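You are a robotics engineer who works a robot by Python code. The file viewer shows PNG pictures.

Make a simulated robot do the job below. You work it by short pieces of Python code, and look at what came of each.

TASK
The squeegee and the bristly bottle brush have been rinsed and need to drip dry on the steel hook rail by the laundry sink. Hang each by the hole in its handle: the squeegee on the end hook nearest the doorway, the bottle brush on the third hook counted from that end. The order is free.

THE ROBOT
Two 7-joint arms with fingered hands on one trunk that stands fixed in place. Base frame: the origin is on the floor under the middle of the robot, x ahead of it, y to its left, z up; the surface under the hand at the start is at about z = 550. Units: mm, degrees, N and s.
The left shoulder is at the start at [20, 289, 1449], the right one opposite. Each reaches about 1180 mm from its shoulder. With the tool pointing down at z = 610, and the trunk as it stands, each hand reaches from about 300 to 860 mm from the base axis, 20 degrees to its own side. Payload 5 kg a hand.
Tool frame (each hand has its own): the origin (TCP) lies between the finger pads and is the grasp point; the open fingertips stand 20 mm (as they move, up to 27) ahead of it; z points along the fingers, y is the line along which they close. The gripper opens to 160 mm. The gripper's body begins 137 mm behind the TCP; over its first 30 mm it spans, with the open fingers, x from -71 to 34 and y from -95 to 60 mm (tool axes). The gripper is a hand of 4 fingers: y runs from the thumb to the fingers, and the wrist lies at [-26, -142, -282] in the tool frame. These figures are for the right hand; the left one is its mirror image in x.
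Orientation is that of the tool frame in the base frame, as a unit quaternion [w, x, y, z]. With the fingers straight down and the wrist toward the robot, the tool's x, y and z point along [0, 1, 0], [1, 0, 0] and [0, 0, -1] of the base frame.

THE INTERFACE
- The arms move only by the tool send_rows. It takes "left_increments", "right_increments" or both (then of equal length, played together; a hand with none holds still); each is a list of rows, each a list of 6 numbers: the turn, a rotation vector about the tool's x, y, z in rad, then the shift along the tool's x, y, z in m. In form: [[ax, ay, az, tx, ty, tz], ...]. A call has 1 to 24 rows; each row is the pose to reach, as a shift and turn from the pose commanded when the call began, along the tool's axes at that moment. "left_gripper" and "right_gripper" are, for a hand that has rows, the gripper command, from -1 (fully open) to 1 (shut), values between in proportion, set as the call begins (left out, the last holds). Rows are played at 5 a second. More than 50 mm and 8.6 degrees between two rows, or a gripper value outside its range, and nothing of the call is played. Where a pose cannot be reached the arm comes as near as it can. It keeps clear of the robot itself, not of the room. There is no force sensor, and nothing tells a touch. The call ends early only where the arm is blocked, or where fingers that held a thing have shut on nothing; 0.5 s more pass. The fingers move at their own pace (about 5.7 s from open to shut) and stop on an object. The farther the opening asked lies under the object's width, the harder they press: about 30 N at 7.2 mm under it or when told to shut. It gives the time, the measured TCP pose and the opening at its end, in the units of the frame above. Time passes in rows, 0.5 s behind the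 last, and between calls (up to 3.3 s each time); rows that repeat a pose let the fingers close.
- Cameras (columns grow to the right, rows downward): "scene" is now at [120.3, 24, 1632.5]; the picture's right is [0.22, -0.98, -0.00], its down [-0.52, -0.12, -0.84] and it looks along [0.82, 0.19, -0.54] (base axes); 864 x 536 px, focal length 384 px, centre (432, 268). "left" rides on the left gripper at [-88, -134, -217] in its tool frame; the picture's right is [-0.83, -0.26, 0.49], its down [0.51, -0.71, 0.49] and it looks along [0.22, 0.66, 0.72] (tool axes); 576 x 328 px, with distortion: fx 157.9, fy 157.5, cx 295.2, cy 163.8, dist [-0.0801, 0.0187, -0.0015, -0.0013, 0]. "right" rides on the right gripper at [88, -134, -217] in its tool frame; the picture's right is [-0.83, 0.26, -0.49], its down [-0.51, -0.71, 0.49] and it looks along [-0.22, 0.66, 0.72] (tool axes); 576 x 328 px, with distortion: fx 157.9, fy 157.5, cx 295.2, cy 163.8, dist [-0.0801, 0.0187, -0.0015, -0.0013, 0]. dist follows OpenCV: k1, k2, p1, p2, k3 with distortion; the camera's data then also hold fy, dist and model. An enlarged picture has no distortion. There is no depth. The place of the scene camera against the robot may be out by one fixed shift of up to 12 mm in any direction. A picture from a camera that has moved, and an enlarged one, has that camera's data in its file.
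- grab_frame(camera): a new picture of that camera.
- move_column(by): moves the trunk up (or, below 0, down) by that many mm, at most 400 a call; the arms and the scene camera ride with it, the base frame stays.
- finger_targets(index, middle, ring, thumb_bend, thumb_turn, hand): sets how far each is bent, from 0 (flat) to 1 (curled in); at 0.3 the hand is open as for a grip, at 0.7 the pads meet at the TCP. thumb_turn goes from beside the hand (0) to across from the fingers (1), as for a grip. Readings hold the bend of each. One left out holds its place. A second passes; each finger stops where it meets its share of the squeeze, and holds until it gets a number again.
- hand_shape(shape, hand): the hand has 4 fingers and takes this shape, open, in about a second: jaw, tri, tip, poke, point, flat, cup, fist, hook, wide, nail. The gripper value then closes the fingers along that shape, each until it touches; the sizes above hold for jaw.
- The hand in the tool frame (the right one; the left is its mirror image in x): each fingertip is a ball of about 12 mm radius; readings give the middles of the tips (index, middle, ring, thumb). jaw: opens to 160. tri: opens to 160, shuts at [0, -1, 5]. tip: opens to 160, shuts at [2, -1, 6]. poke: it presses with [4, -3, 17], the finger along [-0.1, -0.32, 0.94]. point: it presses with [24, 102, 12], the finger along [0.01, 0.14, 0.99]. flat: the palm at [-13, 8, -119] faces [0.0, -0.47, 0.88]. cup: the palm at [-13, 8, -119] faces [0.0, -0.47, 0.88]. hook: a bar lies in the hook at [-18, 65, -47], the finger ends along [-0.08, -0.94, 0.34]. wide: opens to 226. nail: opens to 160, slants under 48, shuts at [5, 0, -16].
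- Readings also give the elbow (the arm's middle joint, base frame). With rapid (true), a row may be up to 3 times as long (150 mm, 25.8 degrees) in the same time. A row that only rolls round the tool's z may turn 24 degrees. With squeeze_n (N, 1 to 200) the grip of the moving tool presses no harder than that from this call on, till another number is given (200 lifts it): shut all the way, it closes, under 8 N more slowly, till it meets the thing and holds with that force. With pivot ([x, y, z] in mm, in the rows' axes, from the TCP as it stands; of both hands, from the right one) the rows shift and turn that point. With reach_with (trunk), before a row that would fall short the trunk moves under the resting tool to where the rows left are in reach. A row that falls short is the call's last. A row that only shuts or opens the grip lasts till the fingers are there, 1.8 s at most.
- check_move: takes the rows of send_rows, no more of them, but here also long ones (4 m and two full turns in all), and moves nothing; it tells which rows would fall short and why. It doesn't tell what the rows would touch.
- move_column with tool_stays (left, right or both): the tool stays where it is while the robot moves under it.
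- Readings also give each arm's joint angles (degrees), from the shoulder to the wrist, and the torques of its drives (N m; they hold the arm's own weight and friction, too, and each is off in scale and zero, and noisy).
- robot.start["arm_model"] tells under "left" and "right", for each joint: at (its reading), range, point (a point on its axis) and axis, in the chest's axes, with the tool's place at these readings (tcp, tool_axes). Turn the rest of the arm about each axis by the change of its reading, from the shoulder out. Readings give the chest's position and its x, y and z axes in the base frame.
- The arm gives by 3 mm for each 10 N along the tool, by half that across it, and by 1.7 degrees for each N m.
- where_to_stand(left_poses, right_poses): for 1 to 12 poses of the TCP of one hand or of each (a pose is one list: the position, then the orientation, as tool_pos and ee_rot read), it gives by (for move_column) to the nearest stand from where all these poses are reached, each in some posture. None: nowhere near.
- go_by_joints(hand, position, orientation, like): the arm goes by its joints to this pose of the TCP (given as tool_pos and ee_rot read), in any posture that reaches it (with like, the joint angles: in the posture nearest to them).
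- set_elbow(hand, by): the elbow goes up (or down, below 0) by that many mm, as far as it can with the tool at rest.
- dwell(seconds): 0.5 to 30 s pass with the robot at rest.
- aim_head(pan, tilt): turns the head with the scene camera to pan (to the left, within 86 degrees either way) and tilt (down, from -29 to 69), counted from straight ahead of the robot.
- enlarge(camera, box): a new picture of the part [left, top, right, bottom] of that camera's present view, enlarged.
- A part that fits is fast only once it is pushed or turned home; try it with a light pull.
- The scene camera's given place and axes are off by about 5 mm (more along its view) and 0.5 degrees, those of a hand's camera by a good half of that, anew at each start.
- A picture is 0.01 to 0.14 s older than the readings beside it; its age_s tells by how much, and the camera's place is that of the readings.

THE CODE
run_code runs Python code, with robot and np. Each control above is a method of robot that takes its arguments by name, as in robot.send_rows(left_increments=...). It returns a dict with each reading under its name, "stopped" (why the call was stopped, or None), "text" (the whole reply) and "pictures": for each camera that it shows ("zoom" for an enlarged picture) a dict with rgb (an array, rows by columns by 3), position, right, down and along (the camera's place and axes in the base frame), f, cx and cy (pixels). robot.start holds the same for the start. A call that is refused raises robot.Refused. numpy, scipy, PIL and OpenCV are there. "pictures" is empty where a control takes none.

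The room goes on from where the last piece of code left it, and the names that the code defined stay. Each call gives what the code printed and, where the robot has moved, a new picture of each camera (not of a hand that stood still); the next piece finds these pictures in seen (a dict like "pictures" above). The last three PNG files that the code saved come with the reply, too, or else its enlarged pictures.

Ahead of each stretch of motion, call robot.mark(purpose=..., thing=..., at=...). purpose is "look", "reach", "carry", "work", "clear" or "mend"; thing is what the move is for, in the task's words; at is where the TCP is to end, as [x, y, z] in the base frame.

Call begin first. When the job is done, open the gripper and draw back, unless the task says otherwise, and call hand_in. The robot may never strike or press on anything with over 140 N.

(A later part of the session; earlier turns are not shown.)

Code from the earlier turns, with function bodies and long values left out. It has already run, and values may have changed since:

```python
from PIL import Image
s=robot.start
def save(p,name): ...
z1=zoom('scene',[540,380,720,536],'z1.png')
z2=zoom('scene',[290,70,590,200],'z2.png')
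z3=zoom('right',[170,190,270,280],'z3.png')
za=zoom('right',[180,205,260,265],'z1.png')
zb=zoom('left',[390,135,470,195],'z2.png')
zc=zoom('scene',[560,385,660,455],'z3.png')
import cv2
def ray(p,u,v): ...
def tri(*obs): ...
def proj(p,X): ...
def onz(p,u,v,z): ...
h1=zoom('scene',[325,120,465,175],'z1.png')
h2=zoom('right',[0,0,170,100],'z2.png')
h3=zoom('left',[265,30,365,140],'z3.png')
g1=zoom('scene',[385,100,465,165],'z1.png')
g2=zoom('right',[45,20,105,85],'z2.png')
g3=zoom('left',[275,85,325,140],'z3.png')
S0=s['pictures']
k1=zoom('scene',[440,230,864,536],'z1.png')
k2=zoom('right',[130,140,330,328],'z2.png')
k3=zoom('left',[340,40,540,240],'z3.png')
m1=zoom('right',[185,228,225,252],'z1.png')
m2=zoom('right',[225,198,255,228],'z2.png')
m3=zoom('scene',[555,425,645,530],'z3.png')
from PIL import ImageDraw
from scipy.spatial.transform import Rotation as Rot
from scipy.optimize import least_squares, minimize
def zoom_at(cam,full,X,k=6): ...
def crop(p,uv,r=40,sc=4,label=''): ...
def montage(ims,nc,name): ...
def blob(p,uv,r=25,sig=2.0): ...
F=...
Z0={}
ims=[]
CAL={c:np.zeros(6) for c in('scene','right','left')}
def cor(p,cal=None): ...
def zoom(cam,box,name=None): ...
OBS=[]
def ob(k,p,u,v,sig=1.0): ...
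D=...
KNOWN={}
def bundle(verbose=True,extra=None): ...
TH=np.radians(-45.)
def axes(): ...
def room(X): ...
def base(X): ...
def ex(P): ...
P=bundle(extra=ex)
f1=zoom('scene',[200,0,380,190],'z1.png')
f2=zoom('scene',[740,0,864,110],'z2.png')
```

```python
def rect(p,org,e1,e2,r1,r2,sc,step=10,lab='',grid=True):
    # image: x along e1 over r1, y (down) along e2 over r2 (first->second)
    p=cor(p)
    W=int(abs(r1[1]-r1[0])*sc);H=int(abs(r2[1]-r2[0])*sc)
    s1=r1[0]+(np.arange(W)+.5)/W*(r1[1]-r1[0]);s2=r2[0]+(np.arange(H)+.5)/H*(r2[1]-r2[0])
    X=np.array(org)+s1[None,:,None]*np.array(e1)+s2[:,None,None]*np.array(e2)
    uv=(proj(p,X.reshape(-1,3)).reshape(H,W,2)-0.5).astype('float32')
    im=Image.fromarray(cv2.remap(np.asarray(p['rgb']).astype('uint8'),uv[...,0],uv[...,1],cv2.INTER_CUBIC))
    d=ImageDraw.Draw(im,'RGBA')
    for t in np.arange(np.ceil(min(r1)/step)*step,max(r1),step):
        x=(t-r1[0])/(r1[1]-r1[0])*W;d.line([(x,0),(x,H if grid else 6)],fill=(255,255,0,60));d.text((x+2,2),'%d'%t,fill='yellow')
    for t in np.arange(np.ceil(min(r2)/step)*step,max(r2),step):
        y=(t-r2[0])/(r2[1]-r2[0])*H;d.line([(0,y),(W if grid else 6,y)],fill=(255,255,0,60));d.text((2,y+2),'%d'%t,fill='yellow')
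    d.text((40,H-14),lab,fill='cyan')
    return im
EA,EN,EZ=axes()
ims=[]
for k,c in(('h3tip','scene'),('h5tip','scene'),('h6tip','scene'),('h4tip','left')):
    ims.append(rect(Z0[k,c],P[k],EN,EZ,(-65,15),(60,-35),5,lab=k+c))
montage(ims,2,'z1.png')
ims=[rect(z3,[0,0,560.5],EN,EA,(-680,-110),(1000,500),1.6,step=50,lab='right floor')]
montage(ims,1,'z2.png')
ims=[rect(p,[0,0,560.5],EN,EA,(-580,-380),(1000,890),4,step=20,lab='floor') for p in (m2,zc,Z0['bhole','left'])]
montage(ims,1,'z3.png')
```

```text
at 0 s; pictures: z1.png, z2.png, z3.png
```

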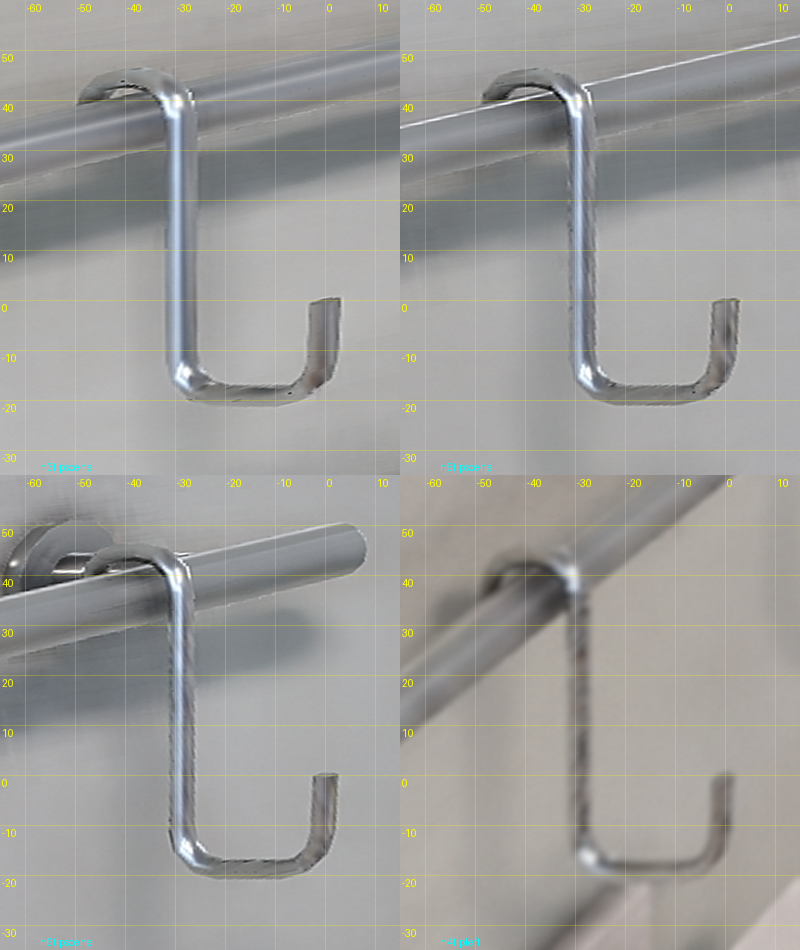

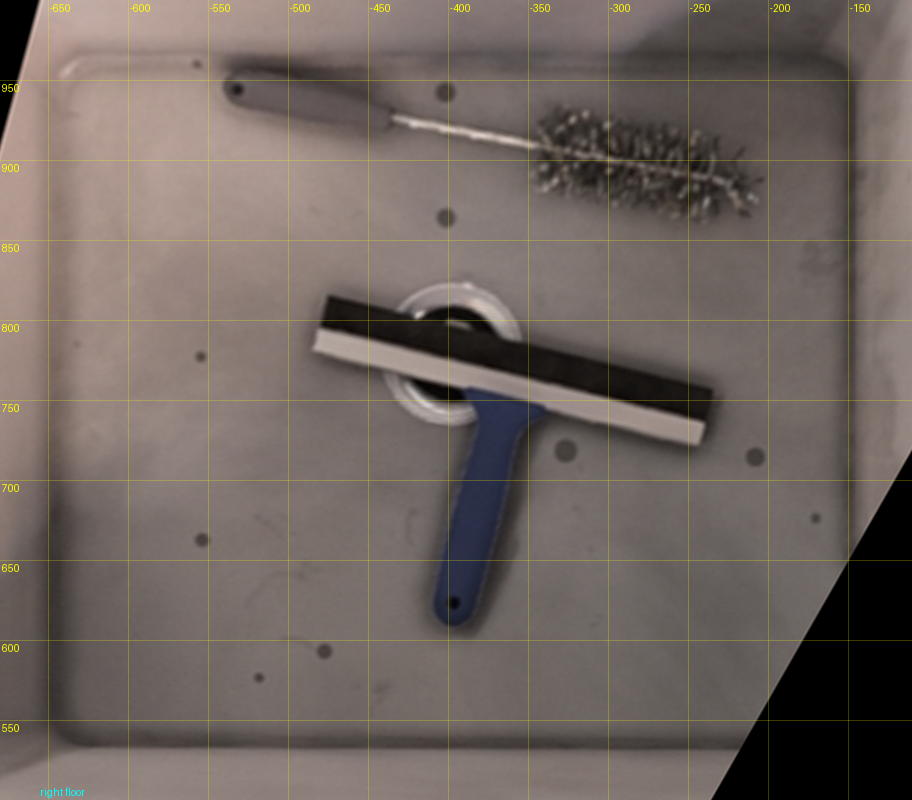

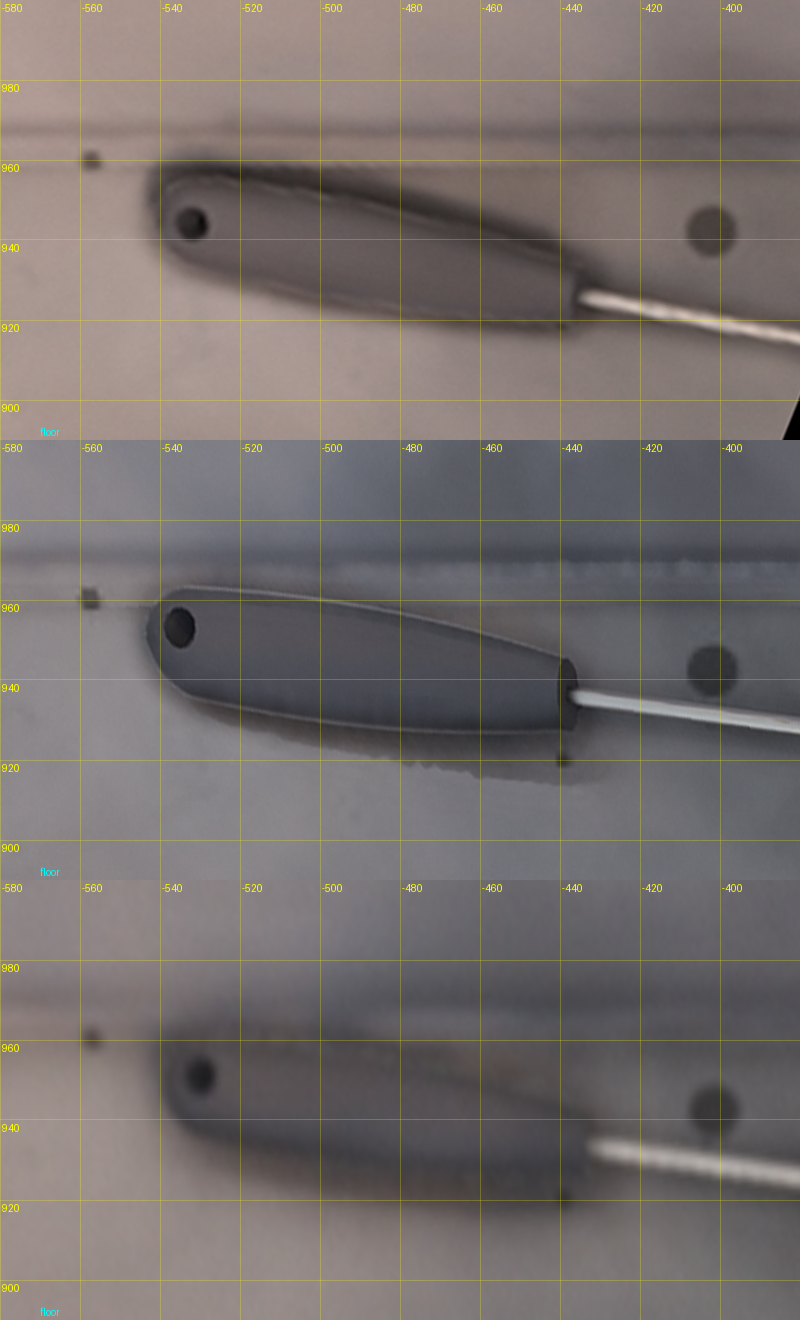

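```python
def Rq(q): return Rot.from_quat([q[1],q[2],q[3],q[0]]).as_matrix()
def qR(R):
    q=Rot.from_matrix(R).as_quat();return [q[3],q[0],q[1],q[2]]
def pose(r,h): return np.array(r[h+'_tool_pos'],float),Rq(r[h+'_ee_rot'])
pl,Rl=pose(s,'left');pr,Rr=pose(s,'right')
ims=[rect(f1,pl+Rl[:,0]*(-26),Rl[:,1],Rl[:,2],(-130,130),(-150,40),3,step=20),rect(f2,pr+Rr[:,0]*(26),Rr[:,1],Rr[:,2],(-130,130),(-150,40),3,step=20)]
montage(ims,1,'z1.png')
f3=zoom('right',[250,90,480,290],'z2.png')
f4=zoom('left',[110,90,340,290],'z3.png')
```

```text
at 0 s; pictures: z1.png, z2.png, z3.png
```

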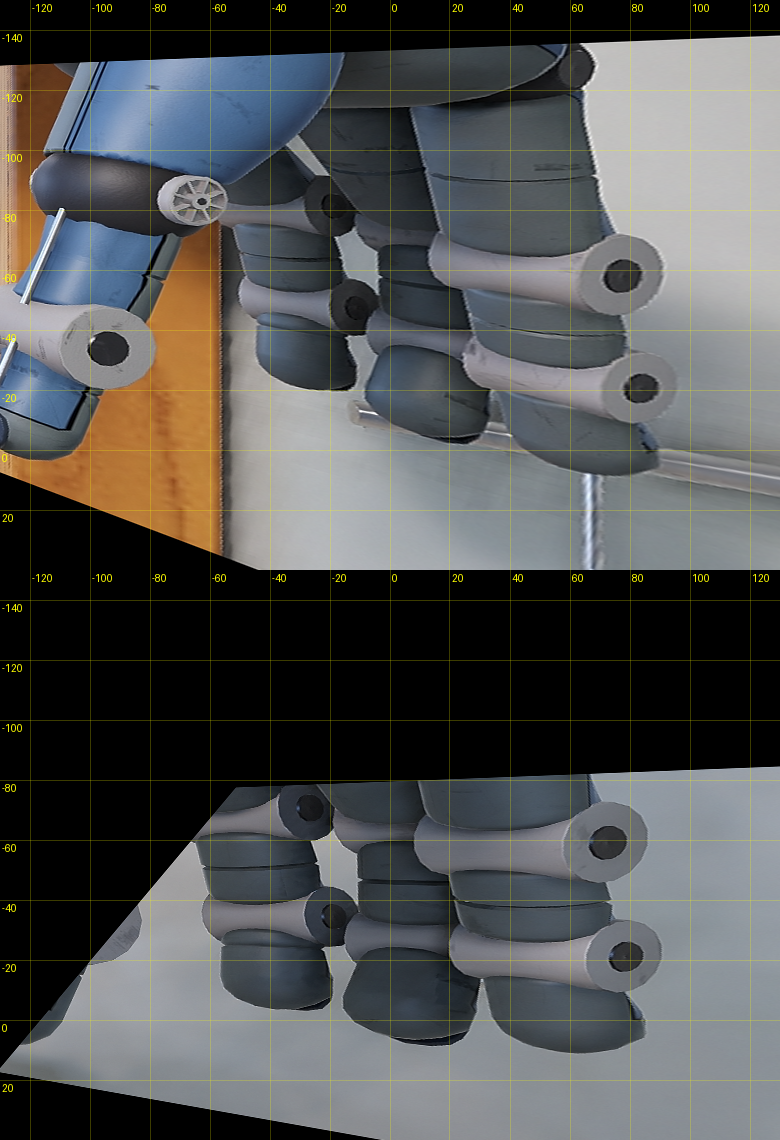

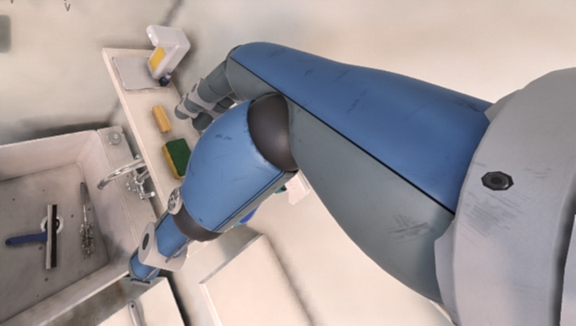

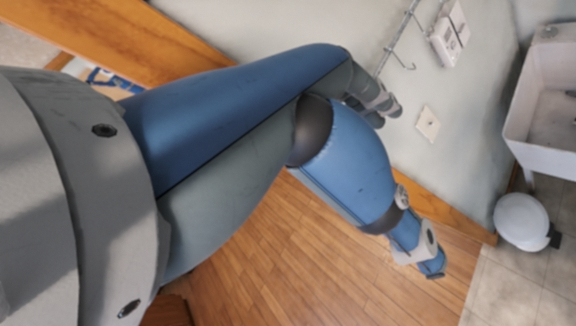

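```python
AM=s['arm_model']
CH0=np.array(s['chest position']);CHR=np.array(s['chest axes']).T
def rotm(ax,deg): return Rot.from_rotvec(np.array(ax,float)/np.linalg.norm(ax)*np.radians(deg)).as_matrix()
def fk(h,q,dz=0):
    m=AM[h];R=np.eye(3);t=np.zeros(3);pts=[]
    for i in range(7):
        p=np.array(m['point'][i]);pts.append(R@p+t)
        Ri=cv2.Rodrigues(np.array(m['axis'][i])*np.radians(q[i]-m['at'][i]))[0]
        t=t+R@(p-Ri@p);R=R@Ri
    off=CH0+[0,0,dz]+FKOFF[h]
    return CHR@(R@np.array(m['tcp'])+t)+off,CHR@R@np.array(m['tool_axes']).T,np.array(pts)@CHR.T+off
FKOFF={'left':np.zeros(3),'right':np.zeros(3)}
for h in('left','right'):
    p,R,pts=fk(h,AM[h]['at']);print(h,p,pose(s,h)[0],pts[3],s[h+'_elbow']);FKOFF[h]=pose(s,h)[0]-p
def ik(h,p,R,q0,dz=0):
    lo,hi=np.array(AM[h]['range']).T;q0=np.clip(np.array(q0,float),lo+1e-3,hi-1e-3)
    def res(q):
        pp,RR,_=fk(h,q,dz)
        return np.concatenate([pp-p,300*Rot.from_matrix(RR@R.T).as_rotvec(),0.03*(q-q0)])
    o=least_squares(res,q0,bounds=(lo,hi),max_nfev=60)
    return o.x,np.linalg.norm(o.fun[:6])
def Rtool(xdir,lean=0,tilt=0):
    x=np.array(xdir,float);x[2]=0;x/=np.linalg.norm(x);z=np.array([0,0,-1.]);y=np.cross(z,x)
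    return np.stack([x,y,z],1)@rotm([0,1,0],lean)@rotm([1,0,0],-tilt)
sq_hole=onz(cor(m1),121,190.5,577);sq_j=onz(cor(m1),401,147,575)
print(room(sq_hole),room(sq_j))
hd=sq_j-sq_hole;hd[2]=0;hd/=np.linalg.norm(hd)
Rg=Rtool(-hd,lean=5);pg=sq_hole+hd*63;pg[2]=582
print(pg,'cam',room(pg+Rg@[88,-134,-217]),'wrist',room(pg+Rg@[-26,-142,-282]))
H1=base([291.8,-703.5,1445.5]);H3=P['h3tip']
for dz in(-80,-150,-220):
    q,e=ik('right',pg,Rg,[80,8,0,60,0,20,0],dz);print(dz,q,e,room(fk('right',q,dz)[2][[3,5]]).ravel())
for dz in(-150,-80,0):
  q=[150,-10,0,60,0,-40,0];print('dz',dz)
  for th in(0,15,30,45,60,75,90):
    R=Rtool(-EN,lean=5+th);p=H1+[0,0,10]-R@[63,0,10]
    q,e=ik('right',p,R,q,dz);print(th,p,q,round(e,1),fk('right',q,dz)[2][[3,5]].ravel())
ps=[list(H1+[0,0,10]-Rtool(-EN,lean=5+th)@[63,0,10])+qR(Rtool(-EN,lean=5+th)) for th in(0,30,60,90)]
print(robot.where_to_stand(right_poses=ps)['text'])
print(robot.where_to_stand(right_poses=ps+[list(pg)+qR(Rg)])['text'])
print(robot.where_to_stand(right_poses=[list(pg)+qR(Rg)])['text'])
f5=zoom('left',[245,120,305,175],'z1.png');f6=zoom('right',[285,115,345,180],'z2.png')
```

```text
left [ 522.7  277.8 1518.4] [ 533.1  279.  1513.5] [ 112.9  616.2 1741.1] [113.3, 617.0, 1740.6]
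right [ 747.8 -340.9 1571.8] [ 757.3 -339.1 1566.2] [ 190.2 -348.8 1860. ] [190.2, -351.1, 1859.2]
[ 623.  -394.2  577. ] [ 750.2 -360.6  575. ]
[ 751.  -216.2  582. ] cam [ 583.3 -266.1  805.8] wrist [ 696.5 -227.9  860.7]
-80 [ 75.5  -2.5 -12.8  52.2 -67.1  30.6  53.7] 0.08452275900475147 [ 516.2 -125.5 1219.2  696.7 -227.4  860.5]
-150 [ 86.6   1.8  -3.4  65.5 -68.7  27.1  44.3] 0.07948958867139712 [ 549.8 -119.6 1232.6  696.7 -227.4  860.5]
-220 [ 89.4  25.6  33.   75.3 -32.3   2.4 -26.8] 0.03490304697709479 [ 639.5   16.6 1190.4  696.7 -227.5  860.6]
dz -150
0 [ 658.8  246.1 1460. ] [ 132.9  -23.    89.8   37.5  -91.  -109.3   99.3] 41.6 [ 320.9  -81.1 1564.8  492.4  261.2 1722.9]
15 [ 659.5  246.8 1443.3] [ 132.2  -19.5   90.4   47.8  -93.  -103.7  113.6] 0.0 [ 332.7 -105.8 1569.5  473.1  261.7 1699.2]
30 [ 663.2  250.6 1427.6] [ 130.    -9.4   91.1   71.7 -100.   -95.4  135.4] 0.0 [ 362.4 -180.8 1574.6  432.9  221.5 1643.3]
45 [ 669.7  257.1 1413.7] [ 127.3   -4.2   89.5   87.2 -111.8  -89.6  154.4] 0.0 [ 382.1 -220.5 1562.5  404.3  192.9 1574.6]
60 [ 678.5  265.9 1402.6] [ 123.2   -2.4   86.6   96.9 -127.7  -88.   172. ] 0.0 [ 403.1 -234.4 1535.9  389.3  177.9 1497.8]
75 [ 689.1  276.4 1395.2] [ 101.9   -3.1   96.1  101.  -159.7  -97.9  172. ] 0.0 [ 463.7 -228.9 1388.9  388.8  177.4 1418.1]
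90 [ 700.6  288.  1391.9] [  99.8   -3.2   97.6   99.  -164.   -94.6  172. ] 63.3 [ 466.5 -228.1 1374.3  404.1  179.  1418.8]
dz -80
0 [ 658.8  246.1 1460. ] [ 127.8  -23.    89.7   42.3  -93.2 -109.3  104.3] 24.9 [ 343.8  -81.1 1607.9  505.6  279.6 1731.7]
15 [ 659.5  246.8 1443.3] [ 126.6  -16.3   90.7   59.3  -96.6 -102.9  122.1] 0.0 [ 365.9 -129.3 1614.3  473.1  261.7 1699.2]
30 [ 663.2  250.6 1427.6] [ 124.1   -8.3   90.6   79.1 -105.1  -95.8  141.7] 0.0 [ 391.3 -189.2 1609.7  432.9  221.5 1643.3]
45 [ 669.7  257.1 1413.7] [ 121.1   -4.1   88.3   92.5 -118.   -91.3  159.6] 0.0 [ 409.7 -220.9 1591.9  404.3  192.9 1574.6]
60 [ 678.5  265.9 1402.6] [ 111.5   -2.7   89.1  100.5 -138.8  -94.4  172. ] 0.0 [ 443.5 -231.8 1526.5  389.3  177.9 1497.8]
75 [ 689.1  276.4 1395.2] [  95.9   -3.1   94.   102.6 -164.   -98.7  172. ] 11.4 [ 471.4 -229.1 1412.   390.5  176.7 1432.2]
90 [ 700.6  288.  1391.9] [  96.5   -2.8   95.1  100.2 -164.   -94.4  172. ] 85.6 [ 471.1 -231.  1417.   408.1  177.3 1446.8]
dz 0
0 [ 658.8  246.1 1460. ] [ 121.4  -23.    89.3   47.6  -96.7 -109.   109.9] 10.7 [ 369.2  -81.1 1651.1  515.8  296.7 1736.7]
15 [ 659.5  246.8 1443.3] [ 119.5  -14.4   90.5   68.2 -101.8 -102.5  129.4] 0.0 [ 398.5 -143.2 1653.5  473.1  261.7 1699.2]
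30 [ 663.2  250.6 1427.6] [ 116.8   -7.8   89.5   85.3 -111.7  -96.6  147.5] 0.0 [ 420.8 -192.5 1641.   432.9  221.5 1643.3]
45 [ 669.7  257.1 1413.7] [ 113.4   -4.5   86.3   96.8 -125.5  -93.2  164.3] 0.0 [ 436.9 -217.8 1617.5  404.3  192.9 1574.6]
60 [ 678.5  265.9 1402.6] [ 100.5   -3.2   88.4  102.9 -149.6  -98.1  172. ] 0.0 [ 466.7 -228.3 1523.6  389.3  177.9 1497.8]
75 [ 689.1  276.4 1395.2] [  92.2   -2.9   90.8  102.7 -164.   -97.8  172. ] 37.3 [ 473.8 -230.3 1461.4  396.1  176.6 1464.1]
90 [ 700.6  288.  1391.9] [  92.7   -2.7   92.1  100.2 -164.   -93.4  172. ] 111.0 [ 473.9 -232.4 1466.2  415.1  177.5 1478.4]
by: None
by: None
by: -400.0
at 0 s; pictures: scene, z1.png, z2.png
```

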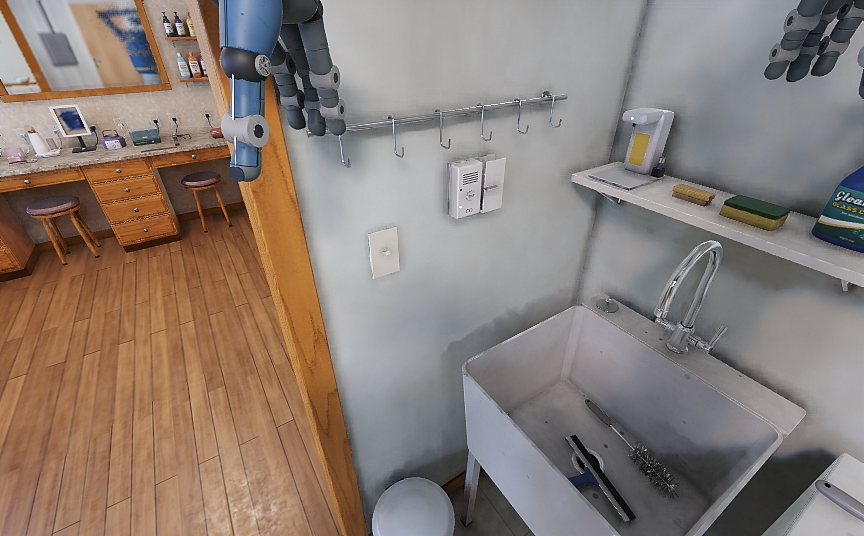

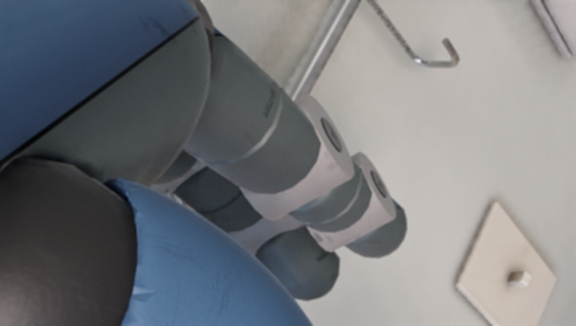

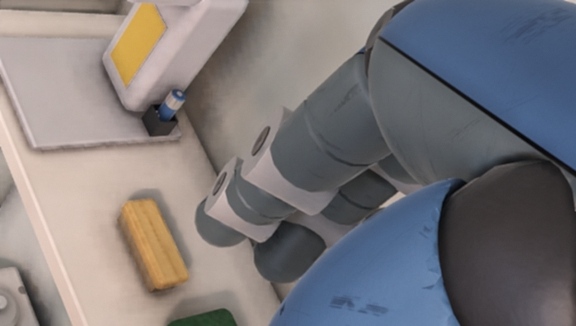

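```python
import time
t0=time.time()
def wts(h,poses):
    r=robot.where_to_stand(**{h+'_poses':[[float(v) for v in list(p)+list(qR(R))] for p,R in poses]})
    return r.get('by')
for nm,H,off in(('H1',H1,63),('H3',H3,50)):
  for h in('right','left'):
    print(nm,h)
    for yaw in(-15,0,15,30,45):
        out=[]
        for th in(0,15,30,60,90):
            R=rotm([0,0,1],yaw)@Rtool(-EN,lean=5+th);p=H+[0,0,10]-R@[off,0,10]
            out.append(wts(h,[(p,R)]))
        print(yaw,out)
print(time.time()-t0)
for nm,a,b in(('DIP',(578,309),(379,184)),('PIP',(560,219),(331,135))):
    X,e=tri((cor(f1),*a),(cor(f5),*b));print(nm,Rl.T@(X-pl),e)
for nm,a,b in(('idx',(564,358),(378,229)),('mid',(507,359),(305,267))):
    X,e=tri((cor(f1),*a),(cor(f5),*b));print(nm,Rl.T@(X-pl),e)
```

```text
H1 right
-15 [None, None, None, -100.0, 0.0]
0 [None, None, 200.0, 0.0, 0.0]
15 [200.0, 100.0, 0.0, 0.0, 0.0]
30 [200.0, 100.0, 0.0, 0.0, 0.0]
45 [200.0, 100.0, 0.0, 0.0, 0.0]
H1 left
-15 [0.0, 0.0, 0.0, 0.0, 0.0]
0 [0.0, 0.0, 0.0, 0.0, 0.0]
15 [0.0, 0.0, 0.0, 0.0, 0.0]
30 [0.0, 0.0, 0.0, 0.0, 0.0]
45 [0.0, 0.0, 0.0, 0.0, 0.0]
H3 right
-15 [None, 200.0, 200.0, 0.0, 0.0]
0 [200.0, 200.0, 100.0, 0.0, 0.0]
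15 [200.0, 200.0, 0.0, 0.0, 0.0]
30 [200.0, 200.0, 100.0, 0.0, 0.0]
45 [200.0, 200.0, 200.0, 0.0, 0.0]
H3 left
-15 [200.0, 100.0, 0.0, 0.0, 0.0]
0 [200.0, 100.0, 0.0, 0.0, 0.0]
15 [200.0, 100.0, 0.0, 0.0, 0.0]
30 [200.0, 200.0, 200.0, 100.0, 0.0]
45 [200.0, 200.0, 200.0, 100.0, 0.0]
6.683079719543457
DIP [-26.7  81.1 -21. ] [0.2 0.2]
PIP [-30.   67.4 -59.4] [0.3 0.3]
idx [-13.8  87.    2.2] [0.2 0.2]
mid [18.6 92.8  5.1] [0.1 0.1]
at 0 s; pictures: scene
```

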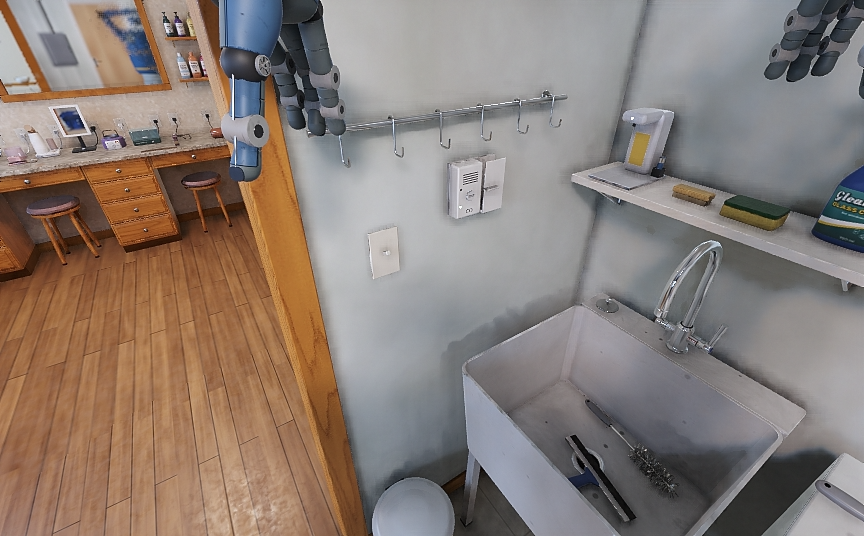

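```python
robot.mark(purpose='look',thing='free room by the doorway for the left arm',at=[float(v) for v in pl])
r=robot.aim_head(pan=75,tilt=25)
print(r['text'])
L1=dict(robot.grab_frame(camera='scene')['pictures']['scene']);L1['cam']='scene'
def onn(p,u,v,n):
    o,d=ray(cor(p),u,v);return o+d*(n-o@EN)/(d@EN)
for uv in((300,205),(246,205),(330,360),(292,360)):print(uv,room(onn(S0['scene'],*uv,-770)))
```

```text
time_s: 1.7
left_tool_pos: [532.9, 278.9, 1513.2]
left_ee_rot: [0.0, 0.707, 0.707, -0.002]
left_gripper_width: 159.7
left_shape: jaw
left_bend: [0.3, 0.3, 0.3, 0.3, 0.97]
left_fingertips: [[-10.5, 91.3, 5.0], [19.5, 92.2, 5.9], [48.1, 92.2, 0.0], [-0.1, -93.8, 3.1]]
left_joint angles: [166.4, 50.4, 49.9, 118.2, 108.0, 72.4, -123.6]
left_joint torques: [22.79, -15.01, 18.2, -17.5, -2.78, -2.32, 0.56]
left_elbow: [113.3, 617.0, 1740.6]
right_tool_pos: [757.4, -339.3, 1565.8]
right_ee_rot: [-0.001, 0.707, 0.707, -0.001]
right_gripper_width: 159.4
right_shape: jaw
right_bend: [0.3, 0.3, 0.3, 0.3, 0.97]
right_fingertips: [[11.5, 91.1, 4.8], [-18.5, 92.4, 5.8], [-47.4, 92.7, -0.2], [0.0, -92.8, 2.8]]
right_joint angles: [161.8, 7.5, -0.4, 77.4, -5.4, -47.1, -2.8]
right_joint torques: [38.17, -4.09, 4.64, -24.17, -0.06, 4.06, -0.04]
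right_elbow: [186.8, -350.5, 1859.7]
trunk travel left (down, up): [-451.0, 239.0]
chest position: [8.4, 0.4, 1448.5]
chest axes: [[1.0, 0.0, -0.0061], [0.0, 1.0, -0.0008], [0.0061, 0.0008, 1.0]]
head pan, tilt: [75.0, 25.0]
(300, 205) [ 214.5 -770.  1356.1]
(246, 205) [ 129.3 -770.  1376.6]
(330, 360) [ 209.3 -770.   972.2]
(292, 360) [ 131.1 -770.  1016.7]
at 2 s; pictures: scene
```

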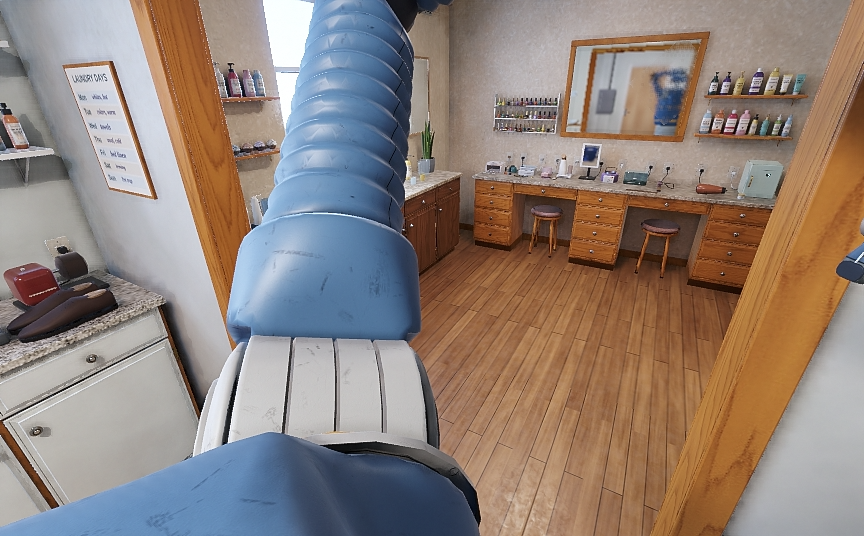

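```python
from scipy.spatial.transform import RotationSpline
from scipy.interpolate import PchipInterpolator
CMD={'left':(np.array([533.,279,1513.4]),Rq([0,.7071,.7071,0])),'right':(np.array([757.3,-339.2,1566]),Rq([0,.7071,.7071,0]))}
TRUNK=0.
def path(h,wps,n=None,v=40,w=7,ease=True):
    W=[CMD[h]]+[(np.array(p,float),R) for p,R in wps]
    d=[max(np.linalg.norm(W[i+1][0]-W[i][0])/v,np.degrees(Rot.from_matrix(W[i+1][1]@W[i][1].T).magnitude())/w,1e-3) for i in range(len(W)-1)]
    T=np.concatenate([[0],np.cumsum(d)]);tot=T[-1]
    if n is None: n=int(np.ceil(tot+(2 if ease else 0)))
    if ease:
        sp=np.minimum(1,np.minimum(np.arange(1,n+1),np.arange(n,0,-1))/3.)
    else: sp=np.ones(n)
    u=np.minimum(np.cumsum(sp)/sp.sum()*tot,tot)
    pp=PchipInterpolator(T,np.array([x[0] for x in W]))(u)
    RR=RotationSpline(T,Rot.from_matrix([x[1] for x in W]))(u).as_matrix()
    return list(zip(pp,RR))
def rows(h,ps):
    p0,R0=CMD[h]
    return [[float(x) for x in np.concatenate([Rot.from_matrix(R0.T@R).as_rotvec(),R0.T@(p-p0)/1000])] for p,R in ps]
def check(**k):
    r=robot.check_move(**{h+'_increments':rows(h,ps) for h,ps in k.items()});print(r['text']);return r
def report(r,hs=('right',)):
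    print('t',r['time_s'],'stopped',r['stopped'],'chest',r['chest position'])
    for h in hs:
        p,R=pose(r,h)
        with np.printoptions(precision=2):
            print(h,p,'room',room(p),'err',p-CMD[h][0],np.degrees(Rot.from_matrix(R@CMD[h][1].T).as_rotvec()))
        print('  w',r[h+'_gripper_width'],r[h+'_bend'],r[h+'_fingertips']);print('  q',r[h+'_joint angles'],'tau',r[h+'_joint torques'],'elbow',r[h+'_elbow'])
LOG=[]
def send(right=None,left=None,**kw):
    global last
    k={h:ps for h,ps in(('right',right),('left',left)) if ps is not None}
    r=robot.send_rows(**{h+'_increments':rows(h,ps) for h,ps in k.items()},**kw)
    for h,ps in k.items(): CMD[h]=ps[-1]
    last=r;LOG.append(r);report(r,list(k))
    if r['stopped']: print(r['text'])
    return r
def column(by,**kw):
    global TRUNK,last
    z0=last['chest position'][2]
    r=robot.move_column(by=by,**kw);last=r;TRUNK=r['chest position'][2]-CH0[2]
    for h in CMD:
        if kw.get('tool_stays') not in(h,'both'): CMD[h]=(CMD[h][0]+[0,0,by],CMD[h][1])
    report(r,('left','right'));return r
def mark(pu,th,at): robot.mark(purpose=pu,thing=th,at=[float(v) for v in at])
def grab(c):
    p=dict(robot.grab_frame(camera=c)['pictures'][c]);p['cam']=c;return p
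mark('look','squeegee in the laundry sink',pr)
last=robot.aim_head(pan=-15,tilt=42)
R0=CMD['left'][1]
RL=rotm([0,1,0],-40)@R0;pL=np.array([250,400,1130.])-RL@[-88,-134,-217];print(pL)
psL=path('left',[([450,370,1330],rotm([0,1,0],-18)@R0),(pL,RL)],n=16)
psR=path('right',[([720,-240,1330],Rtool(rotm([0,0,1],-10)@-hd,lean=3)),([735,-212,1050],Rg)],n=16)
check(left=psL,right=psR)
for h,ps in(('left',psL),('right',psR)):
    q=last[h+'_joint angles']
    for p,R in ps[1::2]:
        q,e=ik(h,p,R,q);print(p,q,round(e,1),fk(h,q)[2][3])
```

```text
[ 492.1  488.  1049.9]
left hand would fall short: row 5, 6, 7, 8, 9, 10, 11, 12, 13, 14, 15, 16 (row 5: joint 4 at its end (1 is at the shoulder); short by 18.0 mm and 2.0 degrees; another posture of the arm reaches the last pose; with reach_with the robot looks for a place from which the rows are in reach)
left fingertips at the last pose, as now bent (base frame): [[563.0, 476.0, 1107.0], [564.0, 506.0, 1106.0], [561.0, 535.0, 1112.0], [420.0, 487.0, 990.0]]
right fingertips at the last pose, as now bent (base frame): [[806.0, -157.0, 1047.0], [822.0, -183.0, 1044.0], [838.0, -207.0, 1047.0], [653.0, -260.0, 1048.0]]
[ 511.3  294.9 1483.2] [ 169.2   56.2   48.   126.3  102.5   71.8 -119.7] 0.0 [ 103.2  647.1 1705.6]
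[ 474.1  326.3 1421.5] [ 170.    71.3   48.2  141.2   89.1   76.  -113.8] 0.0 [  81.8  705.  1605.9]
[ 452.4  357.  1357.9] [ 169.3   85.    44.6  144.    81.8   78.3 -121.7] 41.4 [  65.9  733.1 1502.1]
[ 450.1  387.  1292.5] [ 158.1  103.9   48.6  144.    72.3   75.3 -137.3] 72.2 [  20.6  730.1 1359.9]
[ 452.4  416.6 1225.3] [ 135.6  121.4   54.5  144.    62.2   53.4 -153.2] 76.2 [-101.7  686.2 1281.2]
[ 460.6  445.6 1156.5] [ 128.3  134.7   42.2  144.    40.    32.8 -155.5] 46.4 [-187.9  624.1 1239.8]
[ 478.4  474.  1085.9] [ 133.7  147.    30.1  142.1   23.8   28.3 -158.9] 0.0 [-213.8  547.9 1170.5]
[ 492.1  488.  1049.9] [ 134.2  147.    26.   135.5   18.3   19.2 -156.6] 0.0 [-211.2  546.1 1166.5]
[ 748.4 -319.5 1532.1] [162.4   8.4   1.2  83.   -5.4 -42.7  -4.3] 0.0 [ 195.9 -352.3 1855.3]
[ 733.1 -283.6 1462.8] [161.8  11.    4.7  92.3  -6.1 -33.9  -8. ] 0.0 [ 199.6 -370.4 1850.5]
[ 723.  -255.3 1391.8] [158.4  14.2   8.   98.7  -7.5 -25.9 -12.1] 0.0 [ 221.  -393.1 1835.5]
[ 720.  -238.2 1319. ] [152.7  17.5  10.6 102.2  -9.5 -19.  -16.2] 0.0 [ 255.8 -416.2 1809.1]
[ 720.5 -226.8 1244.4] [145.6  19.9  12.7 103.7 -11.6 -12.6 -19.5] 0.0 [ 296.3 -432.8 1773.8]
[ 723.2 -217.8 1168. ] [137.3  21.6  14.8 103.2 -13.7  -6.9 -22.3] 0.0 [ 338.3 -444.  1729. ]
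[ 729.7 -212.7 1089.8] [127.6  23.4  17.7 100.1 -16.3  -3.  -25.4] 0.0 [ 377.9 -455.6 1670.9]
[ 735. -212. 1050.] [122.2  24.6  19.9  97.4 -18.   -2.2 -27.3] 0.0 [ 394.9 -463.2 1635.6]
at 4 s; pictures: scene
```

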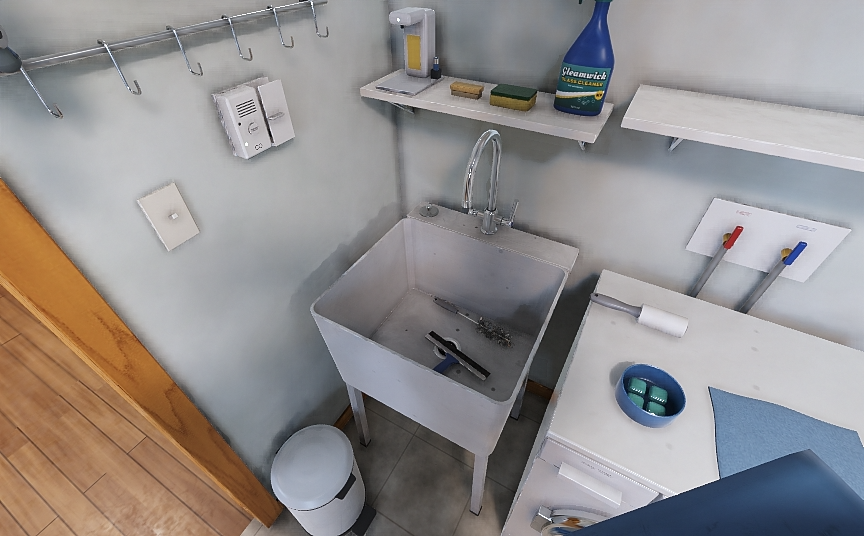

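```python
def handpts(h,op=1):
    sg=1 if h=='right' else -1
    L=[(11,92,5,13),(-19,92,6,13),(-48,93,0,13),(0,-93,3,13),(15,67,-59,16),(-22,102,-55,16),(-60,85,-60,16),(20,42,-130,25),(-55,45,-130,25),(-20,60,-120,22),(0,-88,-32,15),(0,-55,-85,28),(-20,-20,-170,55),(-26,-90,-215,55),(-26,-142,-282,65),(88,-140,-225,30)]
    L=np.array(L,float);L[:,0]*=sg
    return L[:,:3],L[:,3]
def wallclear(h,p,R):
    c,rad=handpts(h);X=room(p+c@R.T)
    d=np.hypot(np.maximum(0,128-X[:,0]),np.maximum(0,X[:,1]+760))-rad
    return d.min()
def fromwrist(h,w,R): return (np.array(w,float)-R@[26 if h=='left' else -26,-142,-282],R)
for wps in ([([375,370,1560],3),([330,450,1320],18),([270,500,1110],42)],):
    psL=path('left',[fromwrist('left',w,rotm([0,1,0],-a)@R0) for w,a in wps],n=20)
    check(left=psL)
    q=last['left_joint angles']
    for p,R in psL[1::2]:
        q,e=ik('left',p,R,q);print(p,q,round(e,1),fk('left',q)[2][3],round(wallclear('left',p,R)))
    p,R=psL[-1]
    def camof(h,p,R):
        c=dict(S0[h]);p0,R00=pose(s,h);T=R@R00.T
        c['position']=p+T@(S0[h]['position']-p0)
        for k in('right','down','along'):c[k]=T@S0[h][k]
        return c
    c=camof('left',p+[0,0,200],R);print(c['position'],room(c['position']),proj(c,[H1,H3]))
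```

```text
every row is in reach
left fingertips at the last pose, as now bent (base frame): [[633.0, 463.0, 1055.0], [634.0, 493.0, 1054.0], [631.0, 522.0, 1060.0], [495.0, 474.0, 933.0]]
[ 532.5  286.3 1481.7] [ 165.8   52.5   48.1  121.8  104.7   70.7 -121.7] 0.0 [ 123.9  629.  1722.5] 63
[ 531.9  302.5 1418.9] [ 164.2   57.1   44.2  128.3   96.7   67.6 -117.8] 0.0 [ 125.6  651.9 1691.3] 52
[ 531.6  320.7 1357. ] [ 161.8   61.9   39.9  133.6   87.3   65.2 -114.4] 0.0 [ 127.2  673.6 1655.2] 40
[ 531.6  340.6 1295.9] [ 158.6   67.3   35.2  137.7   76.2   63.5 -111.6] 0.0 [ 125.8  694.7 1611.9] 27
[ 534.1  363.  1234.6] [ 154.5   73.8   30.3  140.4   62.9   61.9 -109.9] 0.0 [ 117.8  714.4 1559.2] 11
[ 541.4  388.7 1173.5] [ 149.2   81.6   25.3  141.2   47.    59.1 -109.1] 0.0 [  98.   729.9 1497.6] -10
[ 549.7  414.7 1115.8] [ 143.8   90.4   19.8  140.5   27.4   53.8 -107.4] 0.0 [  61.5  737.  1432.5] -13
[ 555.9  439.  1064.1] [ 144.4  104.9   10.   137.5    4.5   45.8 -107.9] 0.0 [  -5.9  723.4 1335.8] -13
[ 561.5  462.4 1017.2] [ 143.6  125.3    7.7  130.   -16.9   29.7 -110.6] 0.0 [ -93.8  657.3 1219.2] -13
[564.2 474.  995.4] [ 144.5  136.7    9.   124.5  -25.8   18.6 -111.9] 0.0 [-128.7  600.5 1162.7] -7
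[ 319.3  386.4 1267.1] [ -47.4 -499.  1267.1] [[311.3  40.7]
 [353.3  37.8]]
at 4 s; pictures: scene
```

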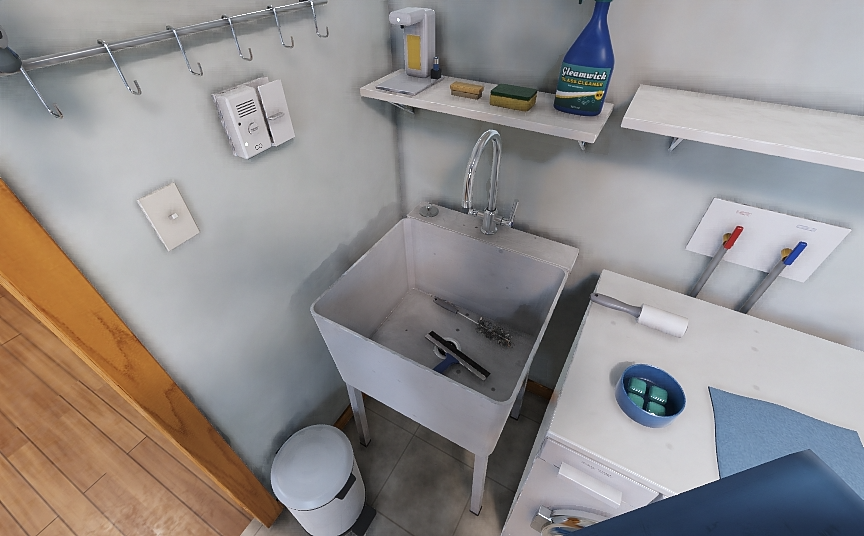

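```python
SHL=np.array([20,289,1449.])
def mkL(x): return path('left',[fromwrist('left',w,rotm([0,1,0],-a)@R0) for w,a in(([x[0],x[1],1570],x[2]),([x[3],x[4],1320],x[5]),([185,525,1120],44))],n=20)
def cost(x):
    ps=mkL(x);c=0
    for p,R in ps:
        c+=max(0,68-wallclear('left',p,R))**2+max(0,320-np.linalg.norm(p+R@[26,-142,-282]-SHL))**2
    pp=np.array([p for p,R in ps])
    return c+np.linalg.norm(np.diff(pp,axis=0),axis=1).sum()+0.2*((x[2]-10)**2+(x[5]-26)**2)
o=minimize(cost,[320,420,3,250,500,20],method='Nelder-Mead',options=dict(maxfev=600));print(o.x,o.fun)
psL=mkL(o.x)
psR=path('right',[([720,-240,1330],Rtool(rotm([0,0,1],-10)@-hd,lean=3)),([735,-212,1100],Rg),([745,-216,900],Rg)],n=20)
check(left=psL,right=psR)
q=last['left_joint angles']
for p,R in psL[1::2]:
    q,e=ik('left',p,R,q);print(p,q,round(e,1),fk('left',q)[2][3],round(wallclear('left',p,R)))
p,R=psL[-1];c=camof('left',p+[0,0,200],R);print(c['position'],room(c['position']),proj(c,[H1,H3]))
def steps(h,ps):
    W=[CMD[h]]+ps
    return max(np.linalg.norm(W[i+1][0]-W[i][0]) for i in range(len(ps))),max(np.degrees(Rot.from_matrix(W[i+1][1]@W[i][1].T).magnitude()) for i in range(len(ps)))
print(steps('left',psL),steps('right',psR))
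for nm,o_ in dict(fl=((k1,164,238),(k2,161,82),(k3,156,219)),bl=((k1,363,132),(k2,316,53),(k3,184,127)),br=((k1,720,362),(k3,388,121)),fr=((k2,188,298),(k3,390,264)),spout=((k1,507,150),(k2,324,111)),top=((k1,595,22),(k3,287,24)),tb=((k1,538,205),(k3,268,109))).items():
    X,e=tri(*[(cor(p),u,v) for p,u,v in o_]);print(nm,room(X),e)
```

```text
[289.  434.5   3.  235.8 524.9  21. ] 579.5456719319496
left hand would fall short: row 9, 10, 11, 12, 13, 14, 15, 16, 17, 18, 19, 20 (row 9: joint 4 at its end (1 is at the shoulder); short by 21.0 mm and 1.0 degrees; another posture of the arm reaches the last pose; with reach_with the robot looks for a place from which the rows are in reach)
left fingertips at the last pose, as now bent (base frame): [[550.0, 487.0, 1077.0], [551.0, 517.0, 1077.0], [548.0, 546.0, 1082.0], [416.0, 498.0, 951.0]]
right fingertips at the last pose, as now bent (base frame): [[816.0, -161.0, 897.0], [832.0, -187.0, 894.0], [848.0, -211.0, 897.0], [663.0, -264.0, 898.0]]
[ 514.4  296.2 1487.3] [ 168.1   54.8   48.2  123.2  105.6   72.8 -122.4] 0.0 [ 110.2  640.1 1712.9] 68
[ 482.4  329.9 1433.7] [ 170.    64.7   45.5  132.    99.4   75.2 -120.7] 0.0 [  90.9  683.4 1650.7] 68
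[ 459.3  362.6 1378.6] [ 170.    76.2   43.5  139.    92.1   79.5 -121.3] 0.0 [  77.3  718.3 1568.3] 71
[ 447.1  394.3 1322.1] [ 168.4   89.3   41.6  144.    82.9   84.3 -125.2] 0.3 [  61.   736.6 1467.3] 71
[ 447.   427.2 1263.3] [ 161.9  102.2   42.5  144.    73.9   85.1 -134.9] 13.4 [  32.   731.8 1368.7] 68
[ 454.7  465.3 1200.4] [ 151.2  116.1   45.4  144.    62.5   78.4 -146.6] 13.7 [ -32.9  702.3 1280.1] 69
[ 464.7  493.7 1138.9] [ 142.9  129.3   43.1  144.    49.8   64.6 -155.9] 4.5 [-109.8  650.9 1218.2] 69
[ 472.7  499.  1085.1] [ 138.8  142.5   36.3  142.    38.8   46.6 -164.8] 0.0 [-174.6  578.3 1168.7] 68
[ 479.6  499.  1037.6] [ 132.4  147.    27.7  134.8   23.8   19.3 -161.1] 0.0 [-219.6  546.9 1174.8] 70
[ 483.   499.  1015.8] [ 131.4  147.    22.6  129.6  -10.8    7.3 -130. ] 0.2 [-224.9  544.5 1177.5] 73
[ 235.8  411.4 1278.9] [-124.2 -457.6 1278.9] [[325.7  61.9]
 [359.   56.3]]
(np.float64(37.18756297479742), np.float64(6.179140944752349)) (np.float64(39.680881445231435), np.float64(3.1701507743628494))
fl [ 517.2 -660.1  874.7] [2.6 1.7 3.2]
bl [ 966.9 -664.1  877.1] [2.8 1.4 4. ]
br [ 963.3 -125.   875.3] [0.3 0.3]
fr [ 515.8 -133.6  877.2] [3.9 3.9]
spout [ 861.2 -398.  1067.1] [1.3 1.3]
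top [ 978.5 -399.4 1220.5] [3.5 3.5]
tb [1058.7 -397.4  863.6] [0.5 0.5]
at 4 s; pictures: scene
```

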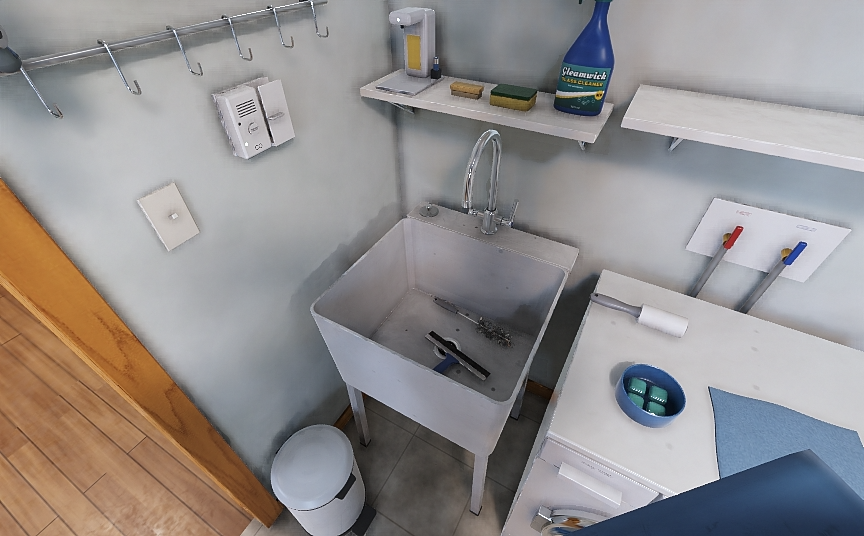

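```python
def mkL(x): return path('left',[fromwrist('left',w,rotm([0,1,0],-a)@R0) for w,a in(([x[0],x[1],1570],x[2]),([x[3],x[4],1340],x[5]),([215,555,1135],42))],n=20)
def cost(x):
    ps=mkL(x);c=0
    for p,R in ps:
        c+=max(0,64-wallclear('left',p,R))**2+max(0,355-np.linalg.norm(p+R@[26,-142,-282]-SHL))**2
    pp=np.array([p for p,R in ps])
    return c+np.linalg.norm(np.diff(pp,axis=0),axis=1).sum()+0.2*((x[2]-10)**2+(x[5]-26)**2)
o=minimize(cost,[310,450,3,255,550,20],method='Nelder-Mead',options=dict(maxfev=600));print(o.x,o.fun)
psL=mkL(o.x)
check(left=psL,right=psR)
q=last['left_joint angles']
for p,R in psL[1::2]:
    q,e=ik('left',p,R,q);print(p,q,round(e,1),fk('left',q)[2][3],round(wallclear('left',p,R)))
p,R=psL[-1];c=camof('left',p+[0,0,200],R);print(c['position'],room(c['position']),proj(c,[H1,H3]))
TAP=base([[861,-398,1062],[861,-398,1120]]+[[955-94*np.cos(t),-398,1125+94*np.sin(t)] for t in np.linspace(0,np.pi,16)]+[[1049,-398,z] for z in range(880,1125,20)])
def tapclear(h,p,R):
    c,rad=handpts(h);X=p+c@R.T
    return (np.linalg.norm(X[:,None]-TAP[None],axis=2).min(1)-rad-12).min()
print([round(tapclear('right',*x)) for x in psR])
print(steps('left',psL),steps('right',psR))
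```

```text
[303.5 469.4  -0.8 274.  558.6  20. ] 621.0950683869924
every row is in reach
left fingertips at the last pose, as now bent (base frame): [[578.0, 517.0, 1080.0], [579.0, 547.0, 1079.0], [576.0, 576.0, 1085.0], [440.0, 528.0, 958.0]]
right fingertips at the last pose, as now bent (base frame): [[816.0, -161.0, 897.0], [832.0, -187.0, 894.0], [848.0, -211.0, 897.0], [663.0, -264.0, 898.0]]
[ 511.2  299.9 1488.1] [ 168.3   55.2   48.1  122.9  106.2   73.4 -123.1] 0.0 [ 108.6  642.  1710.8] 68
[ 477.4  340.2 1436.6] [ 170.    65.5   45.7  130.4  101.5   77.2 -123.2] 0.0 [  89.9  686.2 1645.6] 63
[ 455.6  378.6 1383.9] [ 170.    76.4   43.7  135.6   95.7   82.  -125.4] 0.0 [  76.8  718.8 1566.5] 66
[ 444.2  415.1 1330.2] [ 168.9   88.6   42.   139.2   87.9   86.9 -129.8] 0.0 [  61.7  736.3 1473. ] 64
[ 442.3  450.1 1275.6] [ 164.5  102.3   43.3  141.9   77.8   90.  -137.3] 0.0 [  35.   731.7 1368.3] 71
[ 463.6  490.7 1219.1] [ 157.9  114.9   43.9  141.2   65.9   84.7 -148.3] 0.0 [  -9.5  705.5 1280.8] 66
[ 493.5  524.4 1161.7] [ 152.6  126.3   41.6  138.5   54.9   71.7 -158.8] 0.0 [ -60.4  663.8 1214.1] 65
[ 505.5  532.6 1104.9] [ 147.4  139.5   37.8  136.9   46.    54.  -168.9] 0.0 [-122.8  596.4 1155.1] 65
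[ 508.7  531.2 1048.5] [ 138.6  145.4   30.8  131.5   37.7   25.8 -172. ] 0.0 [-184.6  558.3 1156.4] 68
[ 509.2  529.  1020.4] [ 136.7  147.    26.   126.8   32.1   11.8 -170.9] 0.0 [-198.8  546.1 1156.2] 70
[ 264.3  441.4 1292.1] [-125.2 -499.  1292.1] [[336.   47.9]
 [368.5  43.9]]
[322, 303, 277, 250, 224, 200, 177, 156, 137, 123, 112, 105, 94, 87, 84, 76, 75, 72, 73, 75]
(np.float64(37.82009210395608), np.float64(6.143719950878222)) (np.float64(39.680881445231435), np.float64(3.1701507743628494))
at 4 s; pictures: scene
```

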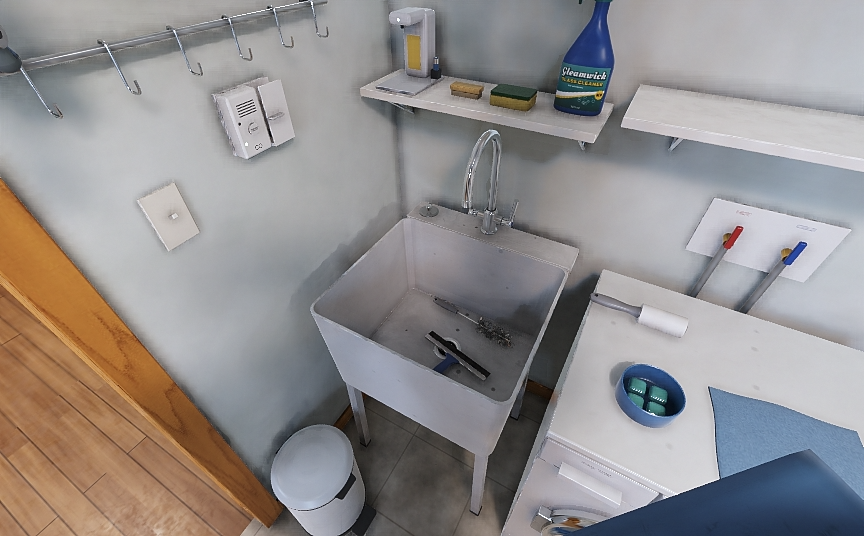

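```python
def gv(w): return float(1-2*w/160)
mark('reach','squeegee',pg)
r=send(right=psR,left=psL,right_gripper=gv(60))
```

```text
t 9.1 stopped None chest [7.2, 2.2, 1447.2]
right [ 744.5 -216.9  900.6] room [ 679.81 -373.07  900.6 ] err [-0.5 -0.9  0.6] [0.1  0.1  0.13]
  w 60.3 [0.55, 0.55, 0.55, 0.55, 1.0] [[10.0, 41.8, 5.5], [-18.8, 42.2, 6.0], [-48.3, 43.0, -0.6], [0.5, -43.8, 3.9]]
  q [102.7, 26.3, 26.9, 85.9, -20.3, 2.2, -33.6] tau [47.52, -0.91, 17.17, -8.74, -0.35, 2.86, -0.03] elbow [424.6, -474.6, 1506.6]
left [ 506.6  526.2 1023.7] room [ -13.86 -730.3  1023.7 ] err [-2.62 -2.8   3.25] [0.09 0.05 0.21]
  w 159.9 [0.3, 0.3, 0.3, 0.3, 0.97] [[-11.1, 92.2, 5.2], [19.5, 92.2, 5.9], [48.1, 92.2, 0.0], [-0.1, -93.8, 3.1]]
  q [134.3, 142.4, 24.2, 127.2, 4.5, 10.3, -140.8] tau [2.0, -18.39, 17.72, 17.39, -0.06, -4.52, 0.77] elbow [-205.3, 571.5, 1183.7]
at 9 s; pictures: scene, right, left
```

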